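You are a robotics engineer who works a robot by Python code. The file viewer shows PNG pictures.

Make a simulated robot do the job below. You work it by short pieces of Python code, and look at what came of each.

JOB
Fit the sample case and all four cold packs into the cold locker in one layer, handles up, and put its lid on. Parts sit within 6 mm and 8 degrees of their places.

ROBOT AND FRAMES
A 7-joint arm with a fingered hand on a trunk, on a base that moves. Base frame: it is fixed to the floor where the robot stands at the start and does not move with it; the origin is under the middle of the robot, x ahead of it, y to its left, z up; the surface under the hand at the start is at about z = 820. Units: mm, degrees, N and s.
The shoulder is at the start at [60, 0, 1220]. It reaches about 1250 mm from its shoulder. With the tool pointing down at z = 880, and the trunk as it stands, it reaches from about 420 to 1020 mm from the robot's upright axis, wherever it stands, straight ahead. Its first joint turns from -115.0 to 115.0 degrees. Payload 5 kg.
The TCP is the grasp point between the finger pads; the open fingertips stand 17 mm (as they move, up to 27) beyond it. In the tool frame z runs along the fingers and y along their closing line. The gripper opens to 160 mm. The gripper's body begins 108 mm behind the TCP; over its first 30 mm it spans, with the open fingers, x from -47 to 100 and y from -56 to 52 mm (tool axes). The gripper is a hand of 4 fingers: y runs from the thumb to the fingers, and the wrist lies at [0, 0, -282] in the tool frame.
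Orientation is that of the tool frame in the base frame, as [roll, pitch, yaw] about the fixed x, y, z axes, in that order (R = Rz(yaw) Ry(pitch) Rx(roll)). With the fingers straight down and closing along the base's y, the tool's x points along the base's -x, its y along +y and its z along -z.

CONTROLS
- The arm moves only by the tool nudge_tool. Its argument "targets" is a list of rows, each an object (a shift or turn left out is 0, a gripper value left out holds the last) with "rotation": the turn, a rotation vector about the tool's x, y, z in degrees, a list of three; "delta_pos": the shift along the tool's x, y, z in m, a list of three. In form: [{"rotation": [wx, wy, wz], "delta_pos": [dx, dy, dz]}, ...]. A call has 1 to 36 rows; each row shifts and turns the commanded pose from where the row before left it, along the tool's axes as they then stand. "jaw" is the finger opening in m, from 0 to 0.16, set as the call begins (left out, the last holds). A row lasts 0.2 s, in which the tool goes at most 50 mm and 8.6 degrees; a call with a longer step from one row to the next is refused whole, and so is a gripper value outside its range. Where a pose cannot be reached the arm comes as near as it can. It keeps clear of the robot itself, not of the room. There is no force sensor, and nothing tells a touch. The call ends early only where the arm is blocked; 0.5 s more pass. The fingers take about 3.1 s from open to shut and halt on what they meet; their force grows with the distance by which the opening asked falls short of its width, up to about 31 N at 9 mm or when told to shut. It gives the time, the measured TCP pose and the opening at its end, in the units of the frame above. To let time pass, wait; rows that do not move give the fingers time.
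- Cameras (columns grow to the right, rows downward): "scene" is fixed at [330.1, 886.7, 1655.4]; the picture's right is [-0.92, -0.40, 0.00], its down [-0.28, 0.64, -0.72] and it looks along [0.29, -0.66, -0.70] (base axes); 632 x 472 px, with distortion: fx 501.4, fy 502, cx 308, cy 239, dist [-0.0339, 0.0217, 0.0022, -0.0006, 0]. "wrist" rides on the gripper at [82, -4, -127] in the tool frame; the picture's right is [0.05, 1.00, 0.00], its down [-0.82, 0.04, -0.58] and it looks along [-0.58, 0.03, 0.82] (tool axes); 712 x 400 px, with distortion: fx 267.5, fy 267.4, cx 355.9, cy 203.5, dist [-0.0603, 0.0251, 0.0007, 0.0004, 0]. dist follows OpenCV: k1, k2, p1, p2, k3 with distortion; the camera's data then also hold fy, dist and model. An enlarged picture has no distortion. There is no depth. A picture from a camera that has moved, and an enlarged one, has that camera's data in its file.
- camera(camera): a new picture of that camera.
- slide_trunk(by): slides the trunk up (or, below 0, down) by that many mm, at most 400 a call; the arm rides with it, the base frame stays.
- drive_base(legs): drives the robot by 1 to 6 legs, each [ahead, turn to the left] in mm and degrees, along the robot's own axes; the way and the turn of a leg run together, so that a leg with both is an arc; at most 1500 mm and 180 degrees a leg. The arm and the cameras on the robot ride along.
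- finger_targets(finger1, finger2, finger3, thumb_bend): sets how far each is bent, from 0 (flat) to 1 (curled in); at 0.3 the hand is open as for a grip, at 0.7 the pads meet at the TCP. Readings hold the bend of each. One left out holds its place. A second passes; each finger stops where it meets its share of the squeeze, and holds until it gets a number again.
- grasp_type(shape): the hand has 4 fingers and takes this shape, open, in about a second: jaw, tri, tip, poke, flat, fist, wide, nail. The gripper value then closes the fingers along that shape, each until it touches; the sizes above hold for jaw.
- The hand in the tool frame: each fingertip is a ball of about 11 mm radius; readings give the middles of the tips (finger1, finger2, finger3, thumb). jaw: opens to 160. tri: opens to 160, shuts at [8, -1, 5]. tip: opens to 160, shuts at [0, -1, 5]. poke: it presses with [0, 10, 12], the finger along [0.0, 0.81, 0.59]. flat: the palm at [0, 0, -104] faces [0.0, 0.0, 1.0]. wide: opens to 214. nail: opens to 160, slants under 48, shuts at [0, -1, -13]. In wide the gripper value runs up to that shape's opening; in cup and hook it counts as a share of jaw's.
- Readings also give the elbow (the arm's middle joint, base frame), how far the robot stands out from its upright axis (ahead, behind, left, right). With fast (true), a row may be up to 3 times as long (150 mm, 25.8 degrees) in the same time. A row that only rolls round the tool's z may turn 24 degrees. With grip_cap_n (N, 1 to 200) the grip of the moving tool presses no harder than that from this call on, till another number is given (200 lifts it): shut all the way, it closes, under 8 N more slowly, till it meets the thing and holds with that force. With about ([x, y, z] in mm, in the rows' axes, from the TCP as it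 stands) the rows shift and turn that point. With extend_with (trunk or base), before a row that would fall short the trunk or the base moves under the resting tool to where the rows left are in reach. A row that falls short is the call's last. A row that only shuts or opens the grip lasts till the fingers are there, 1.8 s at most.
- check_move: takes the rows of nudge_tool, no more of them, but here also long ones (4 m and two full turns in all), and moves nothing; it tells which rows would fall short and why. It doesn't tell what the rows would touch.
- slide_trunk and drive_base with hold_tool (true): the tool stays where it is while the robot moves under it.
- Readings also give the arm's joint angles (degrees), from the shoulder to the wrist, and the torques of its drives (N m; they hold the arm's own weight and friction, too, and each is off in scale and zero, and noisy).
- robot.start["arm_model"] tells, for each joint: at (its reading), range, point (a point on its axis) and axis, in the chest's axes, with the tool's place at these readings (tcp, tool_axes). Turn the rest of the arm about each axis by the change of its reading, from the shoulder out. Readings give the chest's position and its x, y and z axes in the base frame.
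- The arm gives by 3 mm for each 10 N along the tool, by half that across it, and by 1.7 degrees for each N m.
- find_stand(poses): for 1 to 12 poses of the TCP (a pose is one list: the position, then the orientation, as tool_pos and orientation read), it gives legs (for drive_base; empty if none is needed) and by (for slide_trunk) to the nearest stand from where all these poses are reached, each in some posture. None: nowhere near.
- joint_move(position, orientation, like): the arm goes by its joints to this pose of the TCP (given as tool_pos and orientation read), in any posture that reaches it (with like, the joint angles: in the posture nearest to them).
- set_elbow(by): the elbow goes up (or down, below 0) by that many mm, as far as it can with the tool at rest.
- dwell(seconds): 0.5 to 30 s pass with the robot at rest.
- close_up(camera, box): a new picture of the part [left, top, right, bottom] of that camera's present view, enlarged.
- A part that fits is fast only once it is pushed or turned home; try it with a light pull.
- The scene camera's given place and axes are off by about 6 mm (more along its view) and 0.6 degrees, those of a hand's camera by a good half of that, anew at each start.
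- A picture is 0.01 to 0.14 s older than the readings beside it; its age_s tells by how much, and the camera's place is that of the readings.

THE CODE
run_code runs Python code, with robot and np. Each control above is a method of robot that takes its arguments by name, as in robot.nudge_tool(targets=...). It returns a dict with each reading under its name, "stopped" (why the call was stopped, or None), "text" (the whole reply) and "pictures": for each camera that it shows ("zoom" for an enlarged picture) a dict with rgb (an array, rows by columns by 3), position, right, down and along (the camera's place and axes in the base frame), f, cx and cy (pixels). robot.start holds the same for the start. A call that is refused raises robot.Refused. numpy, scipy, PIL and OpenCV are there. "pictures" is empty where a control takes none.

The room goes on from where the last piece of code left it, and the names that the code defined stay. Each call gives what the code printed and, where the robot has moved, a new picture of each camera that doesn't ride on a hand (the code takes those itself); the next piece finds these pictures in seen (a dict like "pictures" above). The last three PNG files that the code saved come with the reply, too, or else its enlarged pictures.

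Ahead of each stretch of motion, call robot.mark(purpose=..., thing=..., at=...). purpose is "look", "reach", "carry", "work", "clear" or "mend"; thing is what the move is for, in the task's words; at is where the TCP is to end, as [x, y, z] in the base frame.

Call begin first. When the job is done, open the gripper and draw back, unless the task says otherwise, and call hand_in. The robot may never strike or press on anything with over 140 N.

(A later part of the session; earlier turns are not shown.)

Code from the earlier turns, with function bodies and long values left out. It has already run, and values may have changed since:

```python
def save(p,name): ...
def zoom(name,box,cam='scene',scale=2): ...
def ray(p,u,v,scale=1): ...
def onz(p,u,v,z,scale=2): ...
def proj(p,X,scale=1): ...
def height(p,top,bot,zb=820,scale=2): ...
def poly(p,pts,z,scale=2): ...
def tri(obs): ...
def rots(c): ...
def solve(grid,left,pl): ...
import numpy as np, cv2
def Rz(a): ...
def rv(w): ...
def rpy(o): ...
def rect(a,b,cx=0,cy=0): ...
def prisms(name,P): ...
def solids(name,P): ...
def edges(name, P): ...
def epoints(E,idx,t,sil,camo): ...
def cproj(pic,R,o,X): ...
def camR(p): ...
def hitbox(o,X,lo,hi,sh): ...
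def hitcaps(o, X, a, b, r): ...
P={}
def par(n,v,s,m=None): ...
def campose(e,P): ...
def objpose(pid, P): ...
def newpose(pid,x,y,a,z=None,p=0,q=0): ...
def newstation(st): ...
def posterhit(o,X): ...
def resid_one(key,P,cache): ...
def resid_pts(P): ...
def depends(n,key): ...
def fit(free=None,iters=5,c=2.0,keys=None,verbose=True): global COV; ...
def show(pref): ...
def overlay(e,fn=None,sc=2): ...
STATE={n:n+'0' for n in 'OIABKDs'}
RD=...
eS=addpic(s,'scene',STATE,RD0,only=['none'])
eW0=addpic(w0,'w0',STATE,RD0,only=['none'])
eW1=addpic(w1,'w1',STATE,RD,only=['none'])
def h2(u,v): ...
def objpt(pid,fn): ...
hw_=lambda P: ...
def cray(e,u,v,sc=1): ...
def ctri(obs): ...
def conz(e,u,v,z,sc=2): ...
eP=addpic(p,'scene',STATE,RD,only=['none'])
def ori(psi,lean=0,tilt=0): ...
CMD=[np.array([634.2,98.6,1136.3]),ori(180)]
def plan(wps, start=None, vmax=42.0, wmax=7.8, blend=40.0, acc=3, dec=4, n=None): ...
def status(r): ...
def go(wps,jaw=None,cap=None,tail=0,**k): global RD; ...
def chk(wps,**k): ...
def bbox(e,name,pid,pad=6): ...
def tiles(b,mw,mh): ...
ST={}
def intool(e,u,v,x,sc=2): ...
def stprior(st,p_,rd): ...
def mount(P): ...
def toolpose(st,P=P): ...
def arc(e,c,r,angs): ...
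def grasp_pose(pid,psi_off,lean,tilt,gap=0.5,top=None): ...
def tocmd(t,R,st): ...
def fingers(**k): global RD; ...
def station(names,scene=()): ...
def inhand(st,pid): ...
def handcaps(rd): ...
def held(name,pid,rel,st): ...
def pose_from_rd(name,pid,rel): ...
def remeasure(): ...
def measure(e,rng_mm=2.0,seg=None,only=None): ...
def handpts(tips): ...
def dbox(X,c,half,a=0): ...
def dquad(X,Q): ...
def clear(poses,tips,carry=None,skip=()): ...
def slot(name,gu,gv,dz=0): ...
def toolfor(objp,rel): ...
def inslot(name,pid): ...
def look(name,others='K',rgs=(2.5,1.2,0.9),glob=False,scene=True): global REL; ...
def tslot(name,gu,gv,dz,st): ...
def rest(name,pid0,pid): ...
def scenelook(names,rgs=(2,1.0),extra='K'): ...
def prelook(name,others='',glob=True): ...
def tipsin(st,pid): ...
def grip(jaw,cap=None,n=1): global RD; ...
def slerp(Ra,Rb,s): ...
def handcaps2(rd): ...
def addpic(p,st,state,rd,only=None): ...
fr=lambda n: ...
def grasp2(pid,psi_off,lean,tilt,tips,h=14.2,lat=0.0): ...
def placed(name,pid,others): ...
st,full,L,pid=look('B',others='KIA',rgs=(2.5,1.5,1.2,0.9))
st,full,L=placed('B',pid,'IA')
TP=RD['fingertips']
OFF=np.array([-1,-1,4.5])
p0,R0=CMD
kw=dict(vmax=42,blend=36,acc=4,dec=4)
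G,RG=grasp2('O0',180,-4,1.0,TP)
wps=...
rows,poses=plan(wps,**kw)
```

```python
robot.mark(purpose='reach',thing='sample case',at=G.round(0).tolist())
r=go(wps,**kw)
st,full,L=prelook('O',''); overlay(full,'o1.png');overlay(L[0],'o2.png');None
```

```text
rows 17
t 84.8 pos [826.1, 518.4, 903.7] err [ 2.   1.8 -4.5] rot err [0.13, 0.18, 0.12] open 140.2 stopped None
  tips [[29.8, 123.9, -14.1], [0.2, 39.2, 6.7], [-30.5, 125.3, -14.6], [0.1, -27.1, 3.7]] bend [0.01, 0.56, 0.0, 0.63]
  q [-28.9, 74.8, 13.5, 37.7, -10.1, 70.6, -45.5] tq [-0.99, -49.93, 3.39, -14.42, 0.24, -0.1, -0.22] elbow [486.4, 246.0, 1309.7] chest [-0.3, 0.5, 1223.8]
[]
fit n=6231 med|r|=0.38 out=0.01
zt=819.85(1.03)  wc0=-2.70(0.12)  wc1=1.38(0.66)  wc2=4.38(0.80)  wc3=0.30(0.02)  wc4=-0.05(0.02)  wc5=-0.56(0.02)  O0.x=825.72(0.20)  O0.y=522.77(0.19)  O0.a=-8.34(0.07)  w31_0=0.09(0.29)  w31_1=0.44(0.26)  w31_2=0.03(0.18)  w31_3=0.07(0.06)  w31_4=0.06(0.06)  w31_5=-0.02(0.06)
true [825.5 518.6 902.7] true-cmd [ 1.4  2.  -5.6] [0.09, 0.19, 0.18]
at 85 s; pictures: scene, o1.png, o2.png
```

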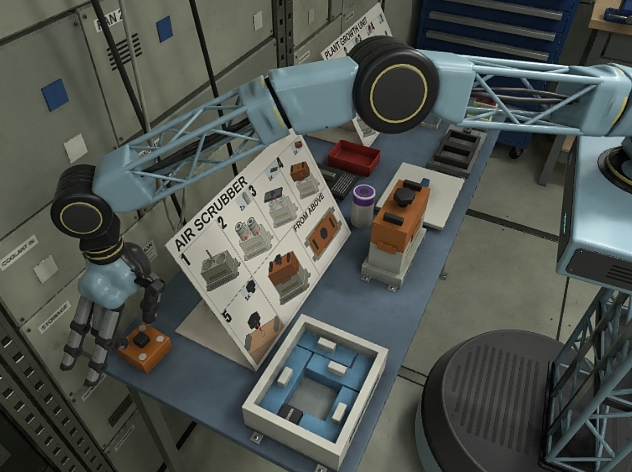

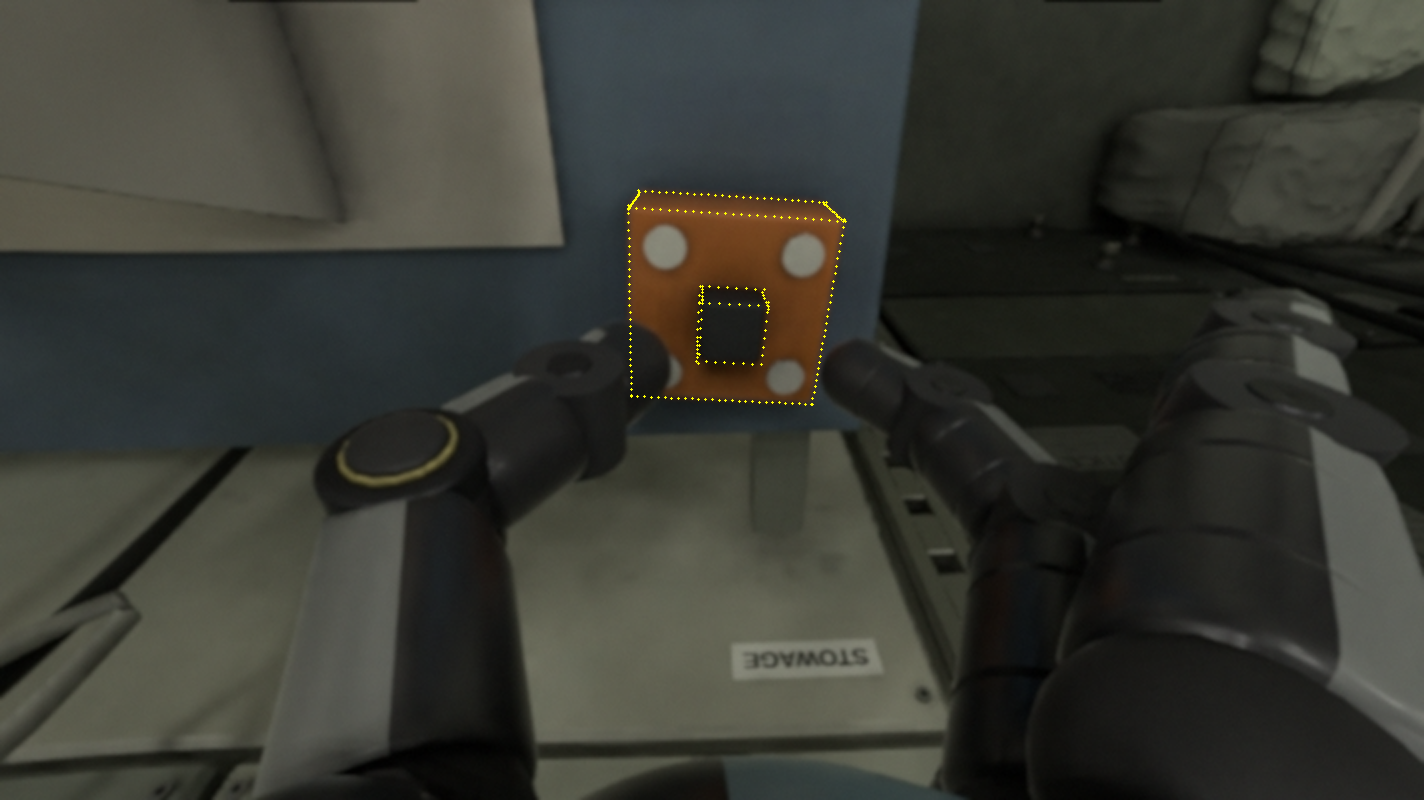

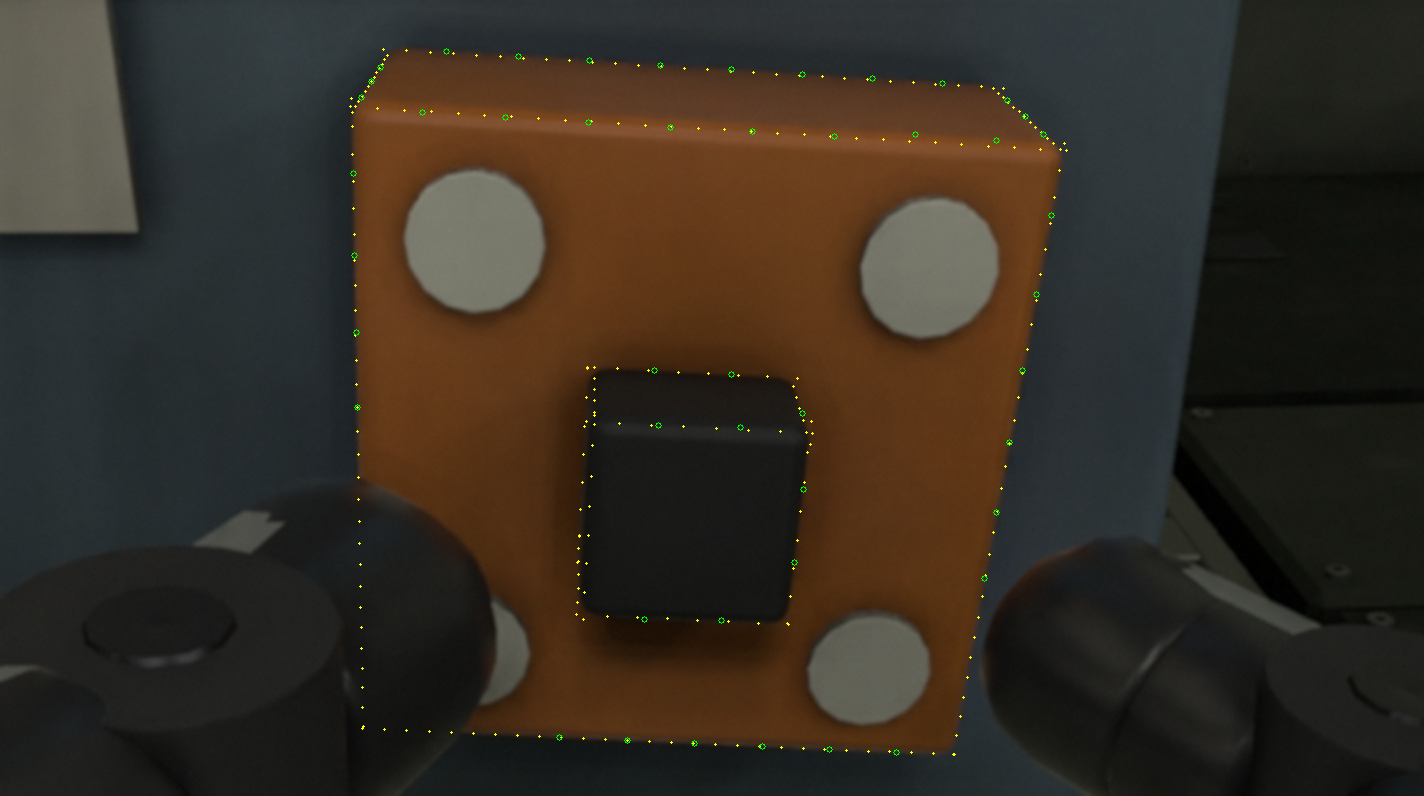

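```python
TPg=[0,[0,31.0,6.2],0,[0,-29.0,4.4]]
G,RG=grasp2('O0',180,-4,2.2,TPg,h=14.2)
r=go([tocmd(G,RG,st)],vmax=14,acc=2,dec=3)
st,full,L=prelook('O','',glob=False); tipsin(st,'O0'); overlay(L[0],'o1.png');None
```

```text
rows 5
t 86.4 pos [827.1, 521.8, 874.5] err [ 2.7  3.2 -4.2] rot err [-0.38, -0.25, 0.05] open 140.0 stopped None
  tips [[29.8, 123.9, -14.1], [0.2, 39.2, 6.7], [-30.5, 125.3, -14.6], [-0.3, -25.9, 4.0]] bend [0.01, 0.56, 0.0, 0.64]
  q [-28.9, 76.3, 13.4, 38.4, -10.1, 67.5, -45.0] tq [-1.38, -48.73, 3.31, -13.46, 0.35, -0.45, -0.19] elbow [488.0, 247.9, 1299.1] chest [-0.5, 0.2, 1223.8]
[]
fit n=301 med|r|=0.18 out=0.00
zt=819.85(0.00)  wc0=-2.70(0.00)  wc1=1.38(0.00)  wc2=4.38(0.00)  wc3=0.30(0.00)  wc4=-0.05(0.00)  wc5=-0.56(0.00)  O0.x=825.72(0.03)  O0.y=522.77(0.02)  O0.a=-8.34(0.05)  w32_0=0.26(0.19)  w32_1=0.80(0.18)  w32_2=0.32(0.14)  w32_3=-0.00(0.06)  w32_4=0.02(0.06)  w32_5=0.03(0.06)
true [825.8 520.4 873.9] true-cmd [ 1.4  1.8 -4.9] [-0.39, -0.19, 0.0]
tips in part frame [array([ 0., 37., 15.]), array([  0.3, -28.1,  15.6])]
at 86 s; pictures: scene, o1.png
```

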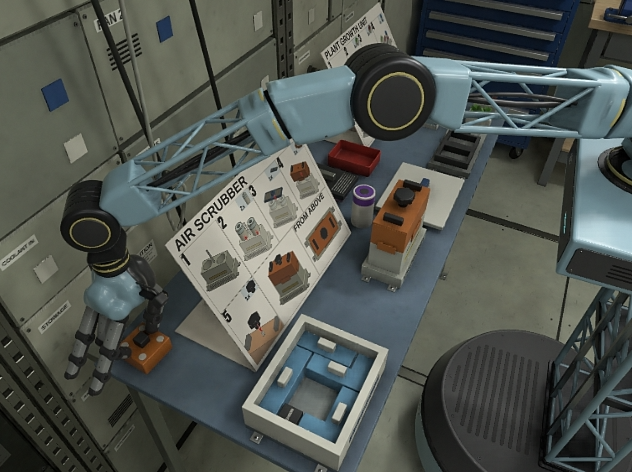

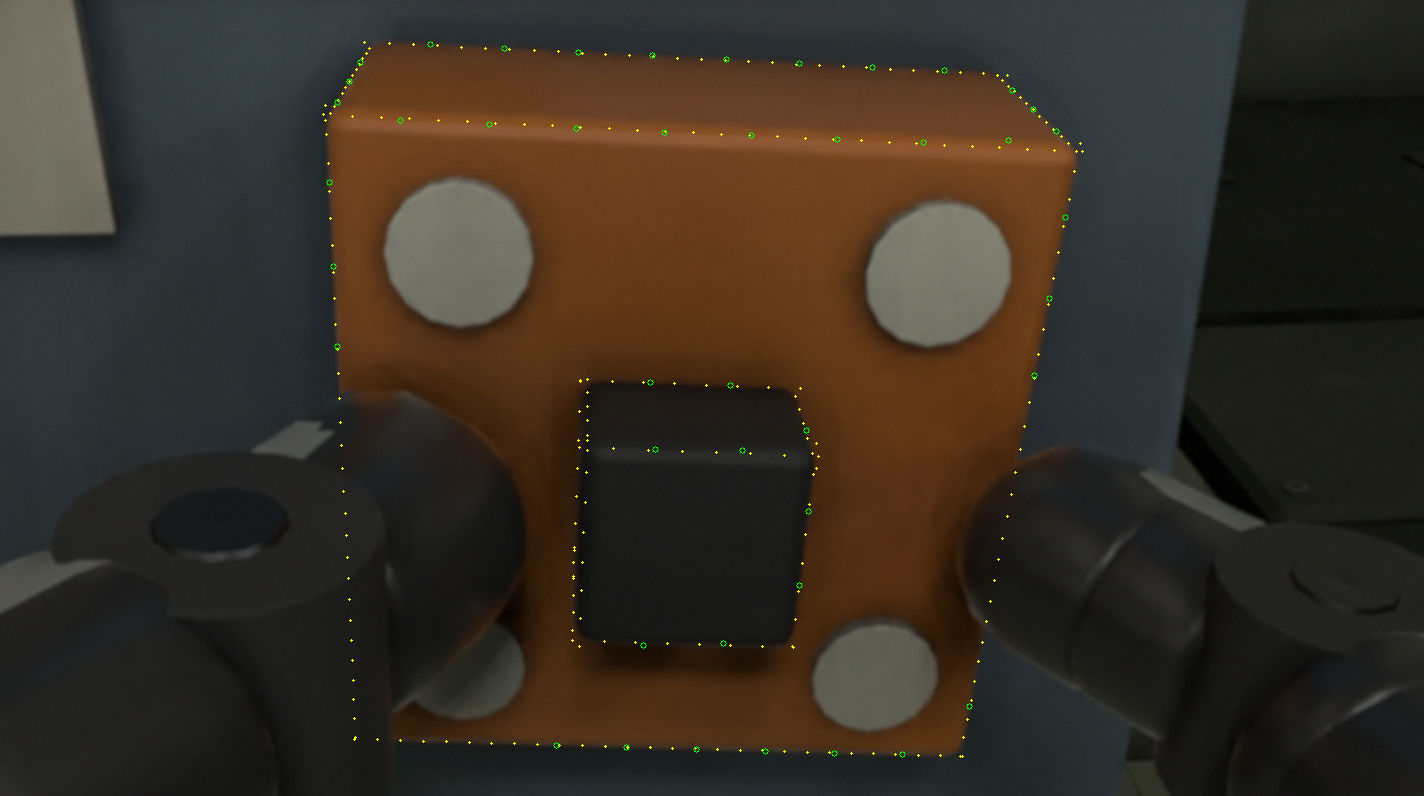

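```python
r=fingers(finger2=0.7,thumb_bend=0.7)
REL=inhand(st,'O0'); REL=(REL[0],REL[1]+[0,0,2])
st,full,L,pid=look('O',others='',scene=True); overlay(L[0],'o1.png'); overlay(L[-1],'o2.png')
def ohole():
    Rk,tk=objpose('K0',P); ext={}
    for n in 'IABs':
        Ro,to=objpose(n+'in',P); q=np.array([[*p,0] for p in prisms(n,P)[0][0]]); ext[n]=((q@Ro.T+to-tk)@Rk)[:,:2]; print(n,ext[n].round(1).tolist())
ohole(); print('sensor',P['sx']-P['sw']/2,P['sx']+P['sw']/2,P['sy']-P['sw']/2,'O size',2*P['cell']-P['gap'])
```

```text
t 87.5 pos [826.4, 521.5, 876.8] err [ 2.   2.9 -1.9] rot err [-0.29, -0.36, -0.06] open 132.4 stopped None
  tips [[29.8, 123.9, -14.1], [0.2, 22.6, 9.7], [-30.5, 125.3, -14.6], [-0.5, -18.1, 7.4]] bend [0.01, 0.63, 0.0, 0.69]
  q [-28.9, 76.2, 13.4, 38.3, -10.1, 67.6, -45.0] tq [-0.17, -45.33, 3.09, -11.38, 0.2, 0.01, -0.27] elbow [487.3, 245.5, 1298.1] chest [-0.6, 0.2, 1223.8]
fit n=98 med|r|=0.16 out=0.00
O25.x=825.84(0.20)  O25.y=525.58(0.15)  O25.a=-8.53(0.08)  O25.z=820.59(0.33)  O25.p=0.12(0.13)  O25.q=-0.05(0.13)  w33_0=-0.72(0.26)  w33_1=0.83(0.23)  w33_2=-0.50(0.34)  w33_3=0.03(0.06)  w33_4=0.03(0.06)  w33_5=-0.01(0.06)
O: gap u 335.45 v 49.32  above floor -13.18  rot(u,v,z) [0.12, -0.04, -4.97]
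true-cmd [ 1.5  2.6 -2.5] [-0.29, -0.34, -0.05] | top in tool [-0.6  3.5 22.2] tips [array([-0. , 18.7, 13.1]), array([  0.7, -22.1,  14.1])]
I [[72.7, -53.6], [72.4, 89.2], [37.6, 89.1], [37.9, -53.7]]
A [[35.0, -19.8], [-71.8, -19.8], [-71.8, -90.6], [-37.0, -90.6], [-37.0, -54.6], [35.0, -54.6]]
B [[-38.1, -17.8], [-37.7, 54.2], [-1.7, 54.0], [-1.5, 88.8], [-72.3, 89.2], [-72.9, -17.6]]
s [[-34.1, -90.4], [72.7, -90.5], [72.7, -55.6], [-34.1, -55.5]]
sensor 0.8013116833960439 35.35681638683646 55.139711811889526 O size 70.80379429003142
at 87 s; pictures: scene, o1.png, o2.png
```

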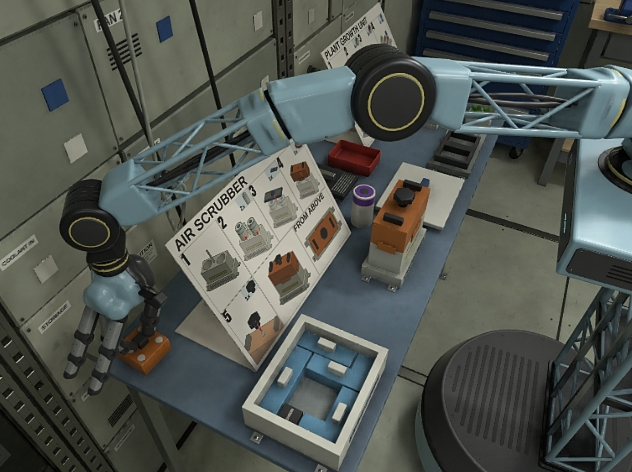

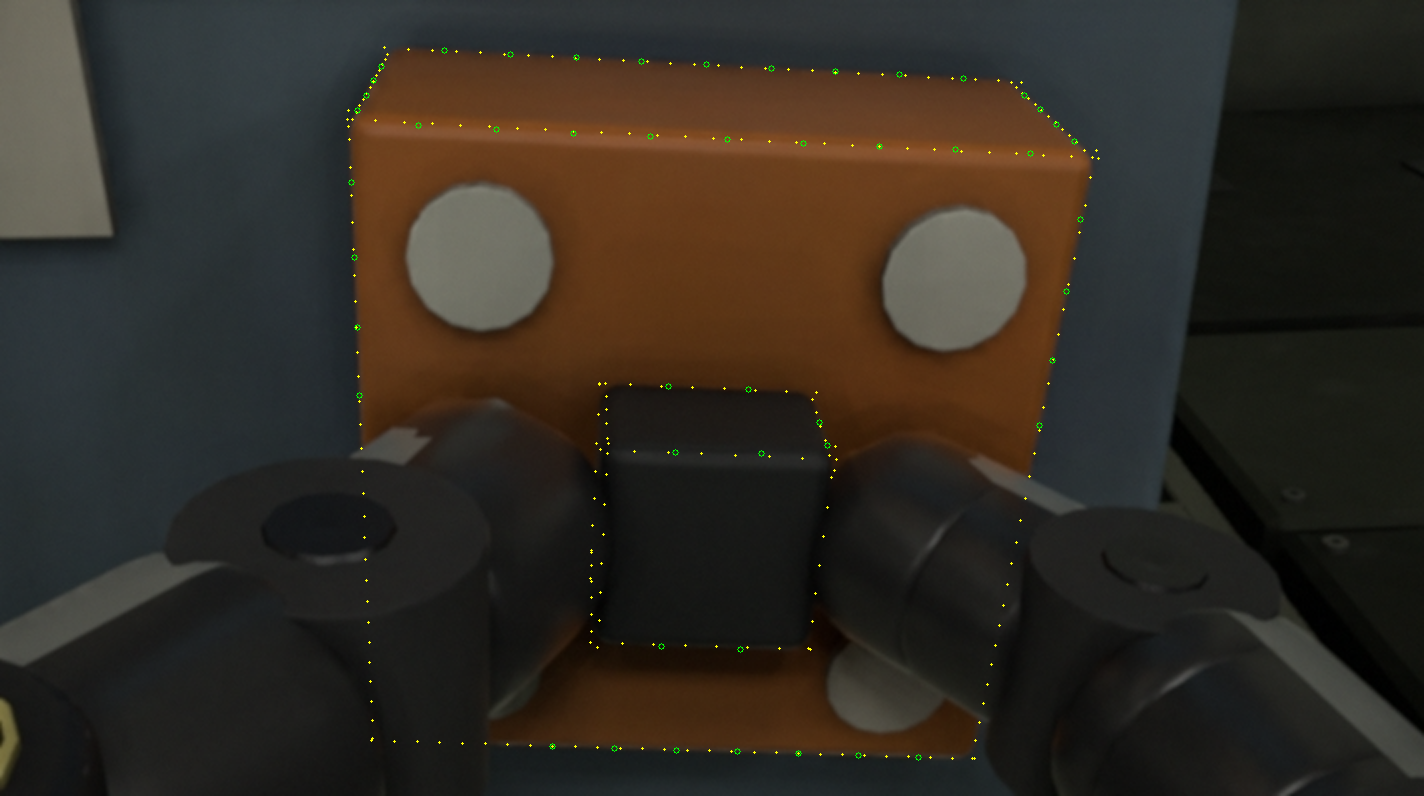

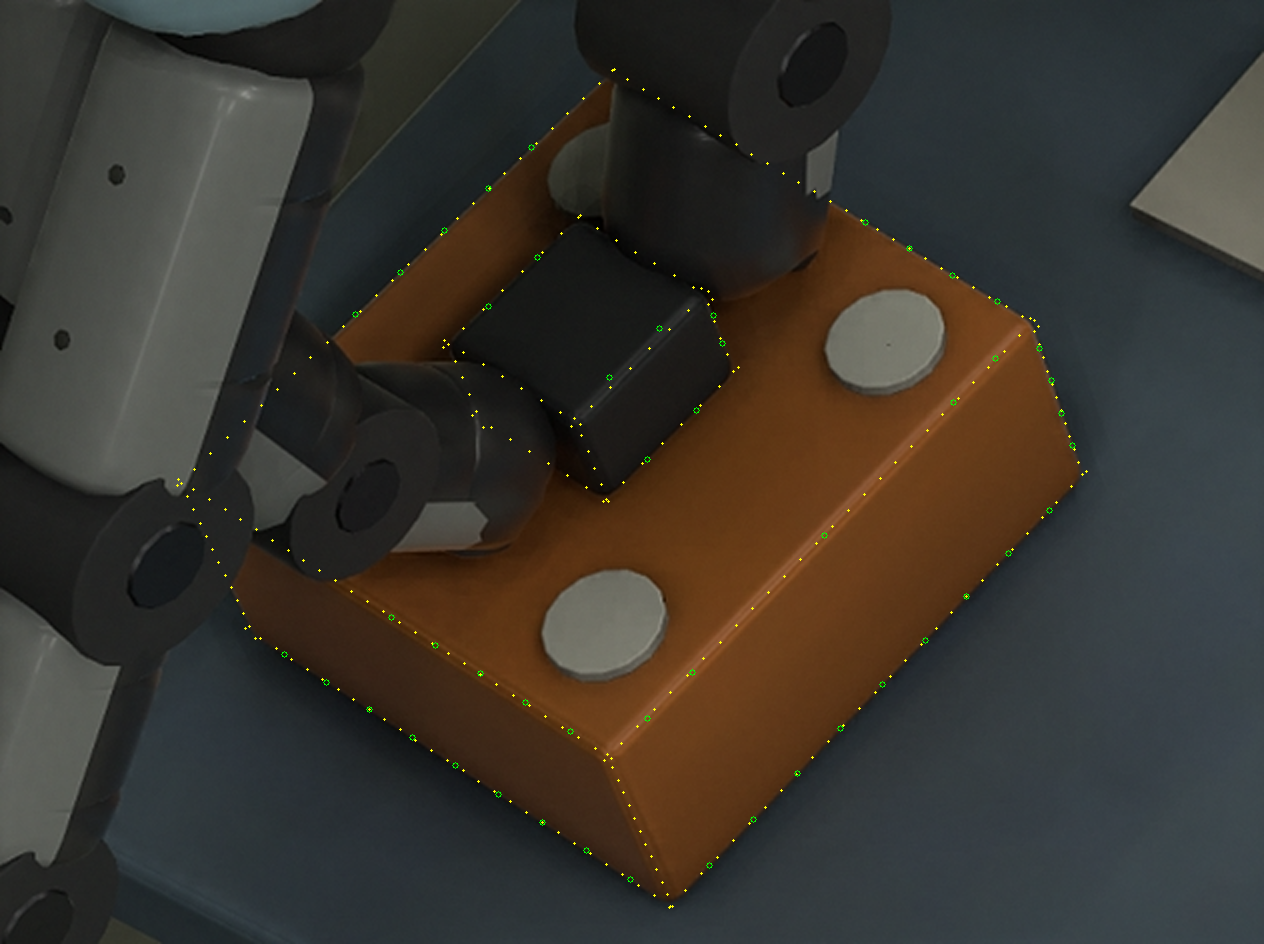

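```python
OFF=np.array([-0.7,-1,4.5])
hov=toolfor(slot('O',0,-0.85,47),REL); fin=toolfor(slot('O',0,-0.85,0),REL); print(hov[0],fin[0])
p0,R0=CMD
wps=[(p0+[0,2,34],R0),(p0+[-2,34,66],R0),(np.array([750,586,975.]),slerp(R0,hov[1],0.3)),(np.array([570,560,992.]),hov[1]),(hov[0]+OFF+[0,0,56],hov[1]),(hov[0]+OFF,hov[1])]
kw=dict(vmax=34,wmax=8,blend=32,acc=4,dec=4)
rows,poses=plan(wps,**kw); print(len(rows)); clear([(p-OFF,R) for p,R in poses],RD['fingertips'],('O',REL)); clear([fin],RD['fingertips'],None,skip='O'); chk(wps,**kw)
```

```text
[488.3 492.1 936.4] [488.3 492.1 889.4]
19
clearance {'poster1': (np.float64(27.7), 2, [35.0, -42.0, -150.0]), 'K': (np.float64(13.4), 18, [-26.0, 38.0, 55.0]), 'I': (np.float64(12.6), 17, [-38.0, 14.0, 54.0]), 'A': (np.float64(11.9), 18, [9.0, -33.0, 55.0]), 'B': (np.float64(12.7), 18, [33.0, 38.0, 59.0]), 's': (np.float64(39.6), 18, [21.0, -33.0, 56.0])}
clearance {'I': (np.float64(26.7), 0, [-0.0, -18.0, 7.0]), 'A': (np.float64(7.5), 0, [-0.0, -18.0, 7.0]), 'B': (np.float64(11.3), 0, [0.0, 26.0, 6.0]), 'K': (np.float64(11.8), 0, [0.0, 26.0, 6.0]), 's': (np.float64(35.7), 0, [-0.0, -41.0, -30.0])}
19 every row is in reach
fingertips at the last pose, as now bent (base frame): [[467.0, 617.0, 956.0], [489.0, 516.0, 927.0], [527.0, 615.0, 953.0], [487.0, 474.0, 929.0]]
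at 87 s; pictures: scene
```

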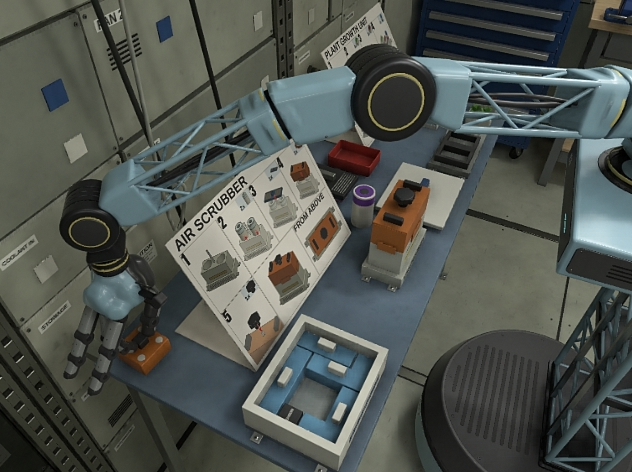

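```python
robot.mark(purpose='carry',thing='sample case',at=fin[0].round(0).tolist())
r=go(wps,**kw)
st,full,L,pid=look('O',others='KIAB',rgs=(5,3,2,1.2,0.9))
fit(free=lambda n:n.startswith((pid+'.',st+'_','Iin.','Ain.','Bin.'))); REL=inhand(st,pid); inslot('O',pid); ohole()
overlay(full,'o1.png');overlay(L[0],'o2.png');overlay(L[-1],'o3.png');print(len(L))
```

```text
rows 19
t 91.7 pos [489.4, 492.1, 936.7] err [ 1.8  1.  -4.2] rot err [-0.16, 0.26, 0.13] open 133.4 stopped None
  tips [[29.7, 125.1, -15.6], [0.0, 21.9, 10.4], [-30.2, 125.5, -15.9], [-0.6, -19.1, 7.4]] bend [0.0, 0.63, 0.0, 0.69]
  q [-35.8, 42.1, 15.2, 104.2, -10.6, 36.3, -30.5] tq [-0.44, -36.71, 4.0, -10.54, 0.12, -0.33, -0.26] elbow [350.0, 222.3, 1562.8] chest [-0.4, 0.4, 1223.8]
[]
fit n=291 med|r|=0.38 out=0.04
O26.x=487.49(0.04)  O26.y=495.93(0.08)  O26.a=-3.34(0.07)  O26.z=880.23(0.09)  O26.p=-0.15(0.18)  O26.q=0.56(0.13)  w34_0=-1.03(0.09)  w34_1=0.56(0.13)  w34_2=0.08(0.04)  w34_3=0.02(0.03)  w34_4=-0.02(0.02)  w34_5=0.04(0.02)
O: gap u -0.41 v -1.26  above floor 46.46  rot(u,v,z) [-0.18, 0.55, 0.21]
true-cmd [ 0.6  2.2 -3.5] [-0.22, 0.32, 0.12] | top in tool [-0.9  2.1 23.7] tips [array([-0.1, 19.4, 13.9]), array([  0.5, -21.7,  15.6])]
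fit n=867 med|r|=0.44 out=0.04
O: gap u -0.41 v -1.26  above floor 46.45  rot(u,v,z) [-0.18, 0.55, 0.22]
I [[72.7, -53.6], [72.4, 89.2], [37.6, 89.1], [37.9, -53.7]]
A [[35.0, -19.8], [-71.8, -19.8], [-71.8, -90.6], [-37.0, -90.6], [-36.9, -54.6], [35.0, -54.7]]
B [[-38.0, -17.8], [-37.8, 54.1], [-1.8, 54.0], [-1.7, 88.8], [-72.5, 89.1], [-72.8, -17.7]]
s [[-34.1, -90.4], [72.7, -90.5], [72.7, -55.6], [-34.1, -55.5]]
9
at 92 s; pictures: scene, o1.png, o2.png, o3.png
```

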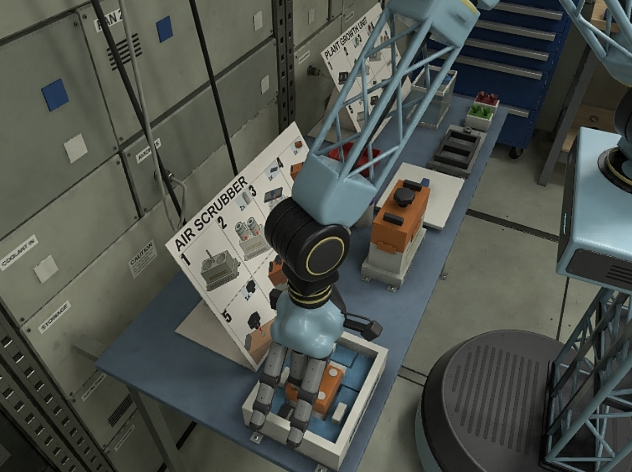

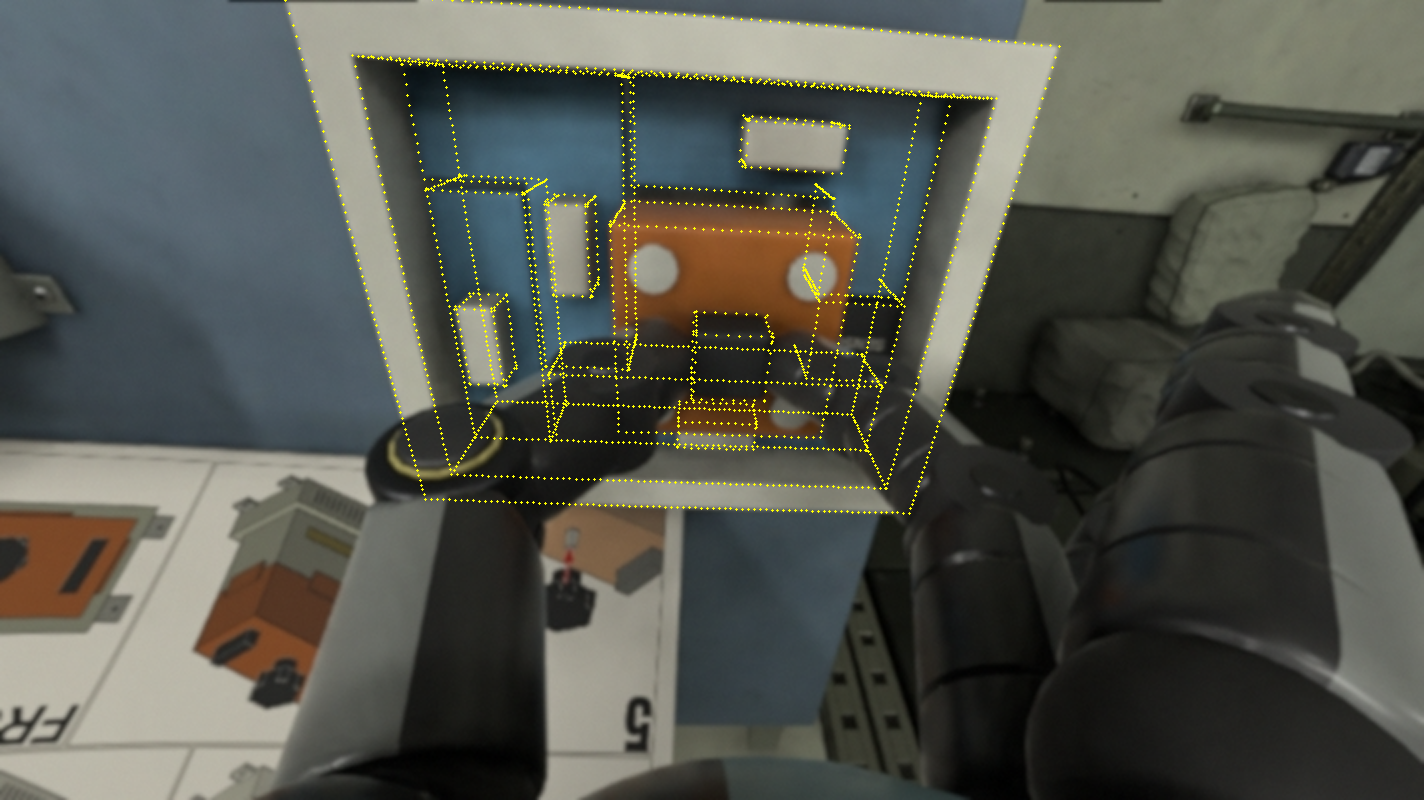

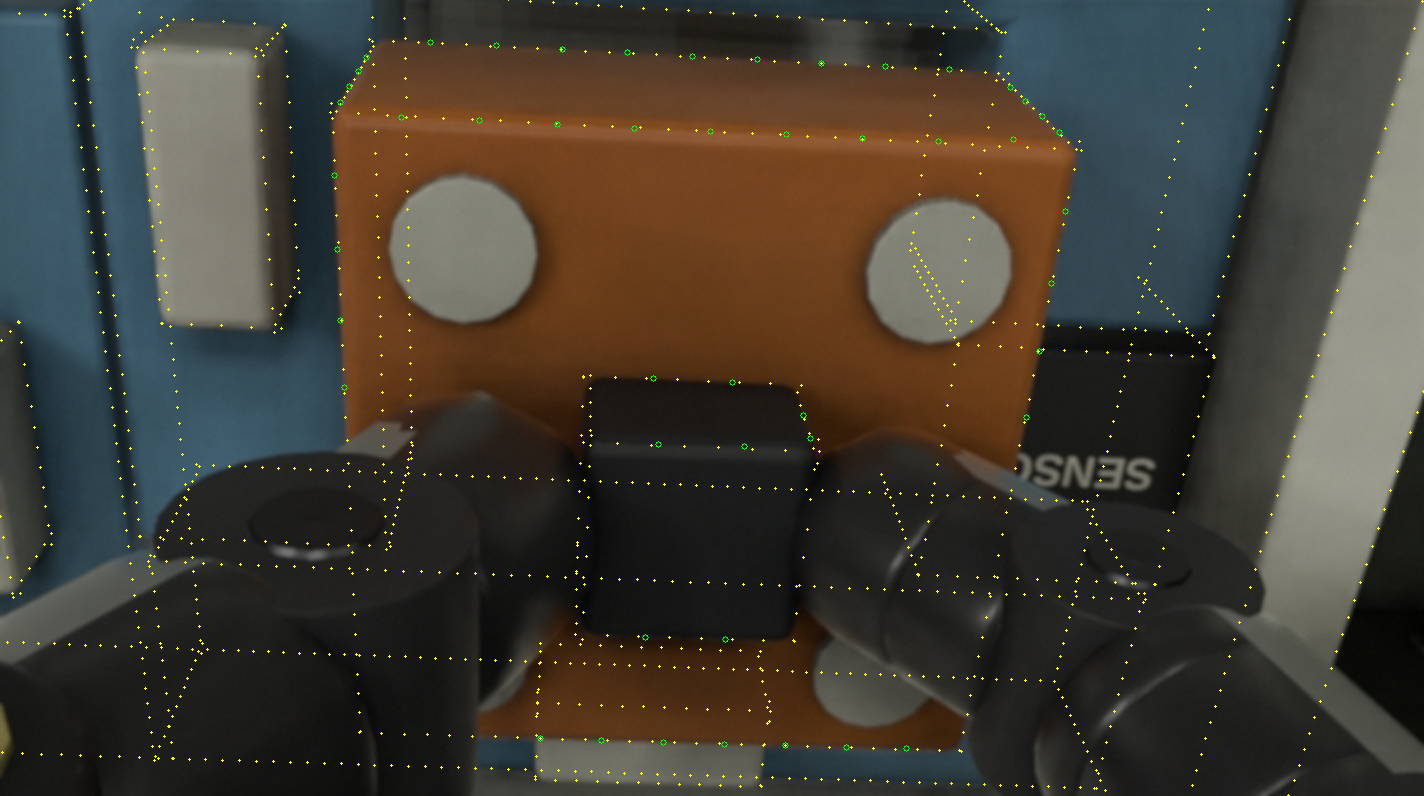

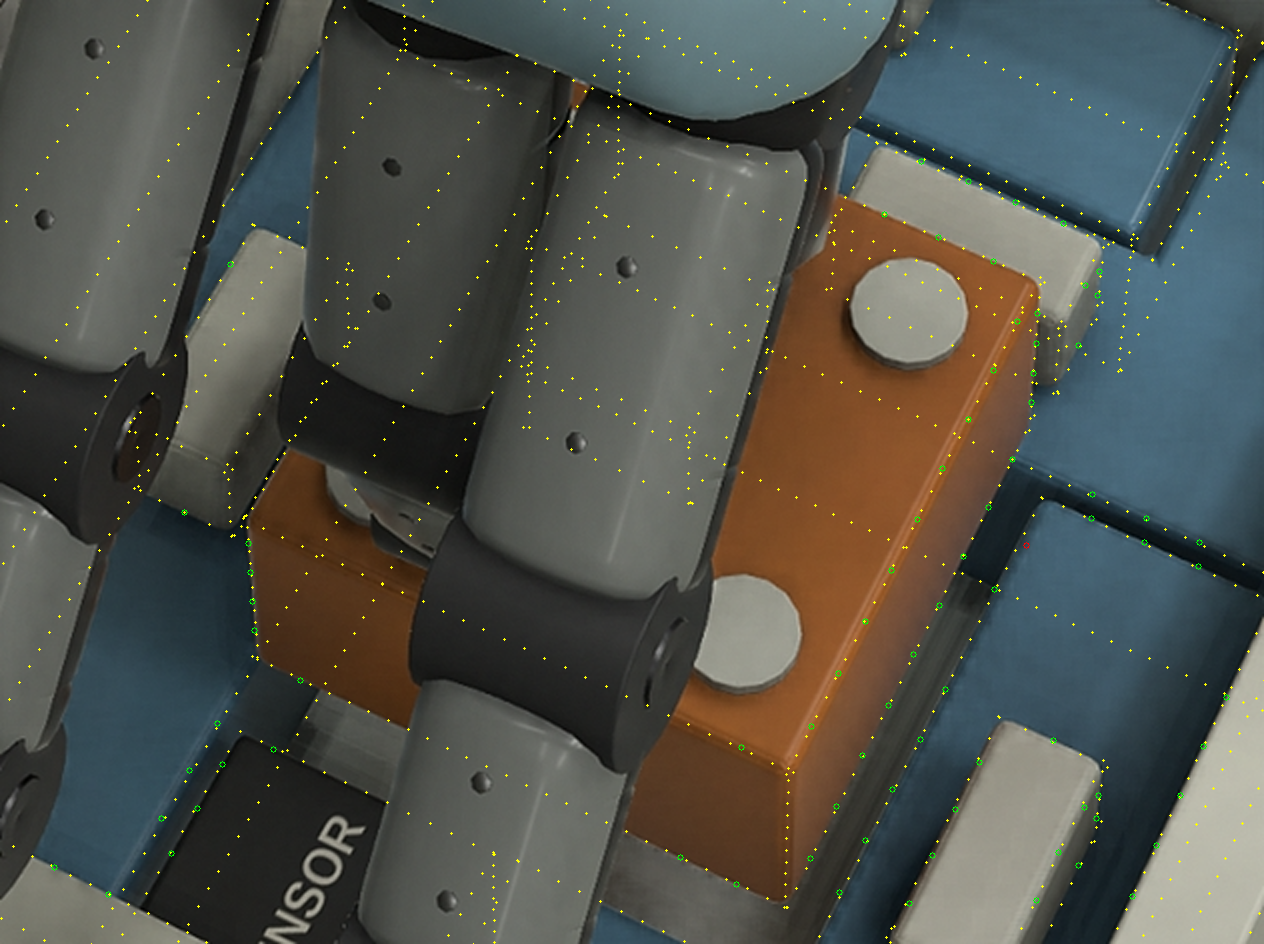

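```python
r=go([tslot('O',0,-0.8,38,st),tslot('O',0,-0.8,24,st)],vmax=6,blend=1.5,acc=2,dec=2)
st,full,L,pid=look('O',others='KA',rgs=(2.5,1.5,1.2,0.9)); overlay(L[0],'o1.png');None
```

```text
rows 6
t 93.2 pos [487.8, 492.7, 913.7] err [ 0.3  1.3 -4.8] rot err [0.03, -0.1, 0.33] open 133.5 stopped None
  tips [[29.7, 125.1, -15.6], [0.0, 21.9, 10.4], [-30.2, 125.5, -15.9], [-0.6, -19.1, 7.4]] bend [0.0, 0.63, 0.0, 0.69]
  q [-36.7, 43.7, 14.2, 104.9, -11.6, 33.1, -29.6] tq [-0.36, -37.54, 3.96, -9.72, 0.05, -0.35, -0.2] elbow [352.7, 234.9, 1550.4] chest [-0.4, 0.5, 1223.8]
[]
fit n=218 med|r|=0.28 out=0.02
O27.x=488.68(0.04)  O27.y=496.21(0.10)  O27.a=-3.19(0.08)  O27.z=856.77(0.09)  O27.p=0.37(0.21)  O27.q=-0.42(0.13)  w35_0=0.14(0.08)  w35_1=0.32(0.13)  w35_2=-0.14(0.04)  w35_3=0.06(0.03)  w35_4=0.02(0.02)  w35_5=0.01(0.02)
O: gap u 0.76 v -0.91  above floor 22.99  rot(u,v,z) [0.39, -0.4, 0.37]
true-cmd [ 1.   1.8 -4.6] [0.01, -0.06, 0.37] | top in tool [-0.9  2.1 23.6] tips [array([-0. , 19.5, 13.7]), array([  0.5, -21.6,  15.6])]
at 93 s; pictures: scene, o1.png
```

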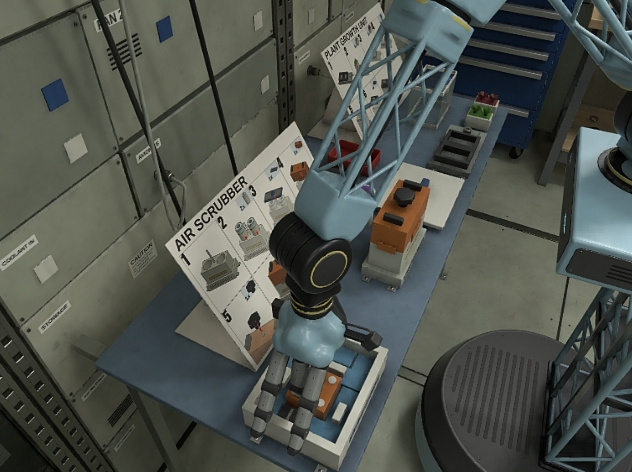

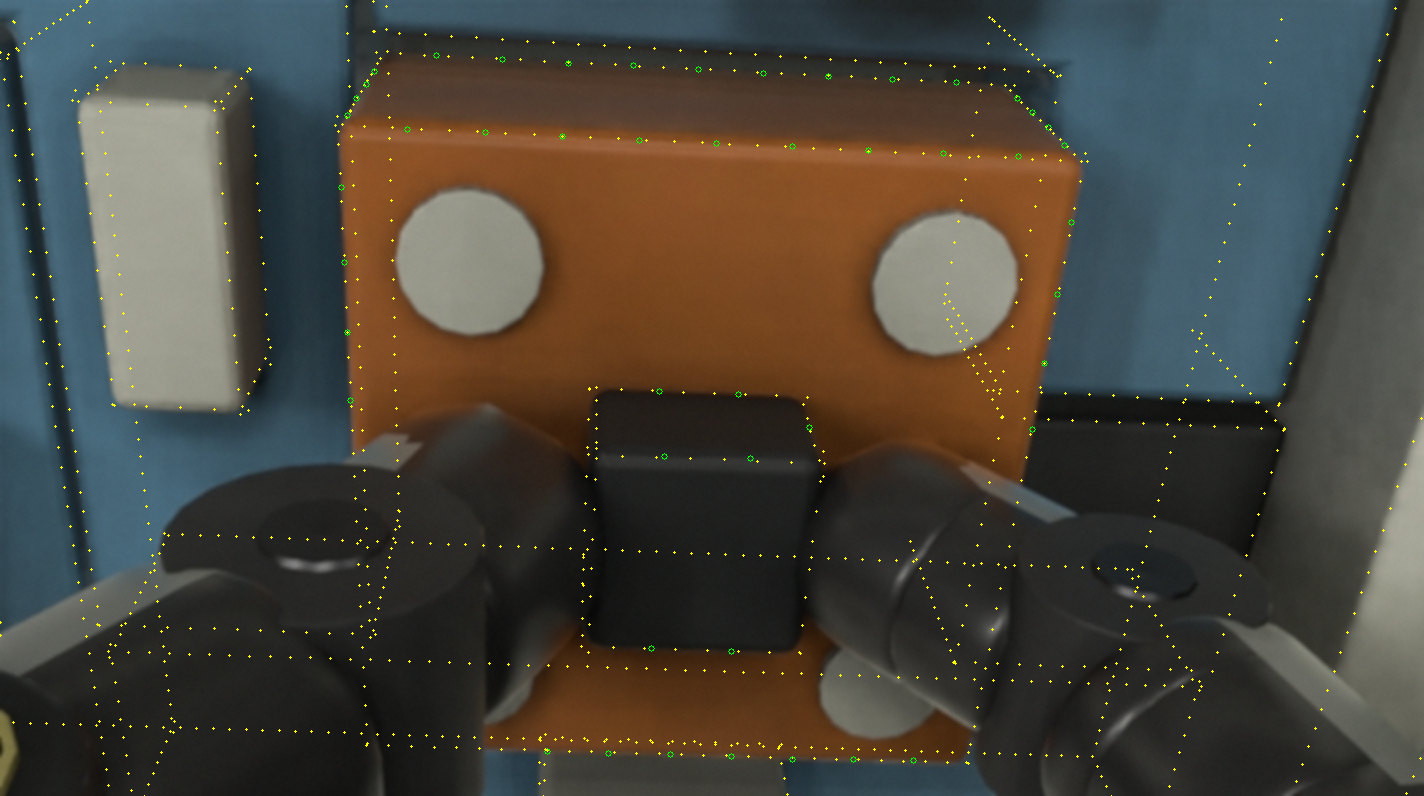

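```python
Rk,tk=objpose('K0',P)
r=go([(CMD[0]+Rk@[-0.5,0,-23.4],CMD[1])],vmax=8,acc=2,dec=3)
robot.mark(purpose='clear',thing='sample case',at=[490,480,990])
r=fingers(finger2=0.59,thumb_bend=0.635)
st,full,L=placed('O',pid,'sIAB'); overlay(full,'o1.png');overlay(L[0],'o2.png')
show(['D0.','Da','Db','Dp','Dh','dw','dl','dh'])
e=addpic(robot.close_up(camera='scene',box=[395,160,460,215])['pictures']['zoom'],'scene',STATE,RD,only=['none']); overlay(e,'o3.png');None
```

```text
rows 6
t 94.7 pos [488.0, 494.1, 890.7] err [ 1.   2.7 -4.4] rot err [0.03, -0.1, 0.33] open 133.7 stopped None
  tips [[29.7, 125.1, -15.6], [0.0, 21.9, 10.4], [-30.2, 125.5, -15.9], [-0.6, -19.1, 7.4]] bend [0.0, 0.63, 0.0, 0.69]
  q [-37.2, 45.9, 13.6, 104.5, -12.2, 31.4, -29.3] tq [-0.82, -36.82, 3.78, -9.06, 0.12, -0.27, -0.17] elbow [365.4, 246.1, 1536.2] chest [-0.5, 0.3, 1223.8]
[]
t 95.7 pos [489.1, 494.1, 890.2] err [ 2.1  2.7 -4.9] rot err [0.03, -0.1, 0.33] open 141.9 stopped None
  tips [[29.7, 125.1, -15.6], [-0.1, 32.2, 6.8], [-30.2, 125.5, -15.9], [0.0, -28.1, 4.8]] bend [0.0, 0.59, 0.0, 0.63]
  q [-37.2, 45.9, 13.6, 104.5, -12.2, 31.3, -29.2] tq [-0.5, -36.77, 4.2, -9.22, 0.16, -0.25, -0.22] elbow [362.7, 240.4, 1537.8] chest [-0.3, 0.4, 1223.8]
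fit n=1305 med|r|=0.47 out=0.03
O: gap u 0.58 v -1.00  above floor 0.00  rot(u,v,z) [0.0, 0.0, 0.14]
s: gap u 0.07 v 0.38  above floor 0.00  rot(u,v,z) [0.0, 0.0, -0.05]
I: gap u 0.24 v 1.70  above floor 0.00  rot(u,v,z) [0.0, 0.0, 0.11]
A: gap u 1.04 v 0.16  above floor 0.00  rot(u,v,z) [0.0, 0.0, -0.0]
B: gap u 0.05 v 1.73  above floor 0.00  rot(u,v,z) [0.0, 0.0, -0.24]
tips in part frame [array([-0.2, 30. , 17. ]), array([ -0.3, -30.3,  16.9])]
Da=172.84(0.00)  Db=209.09(0.00)  Dp=7.65(0.00)  Dh=18.06(0.00)  dw=16.00(0.00)  dl=60.00(0.00)  dh=22.00(0.00)  D0.x=457.88(0.00)  D0.y=-141.27(0.00)  D0.a=-3.52(0.00)
at 96 s; pictures: scene, o1.png, o2.png, o3.png
```

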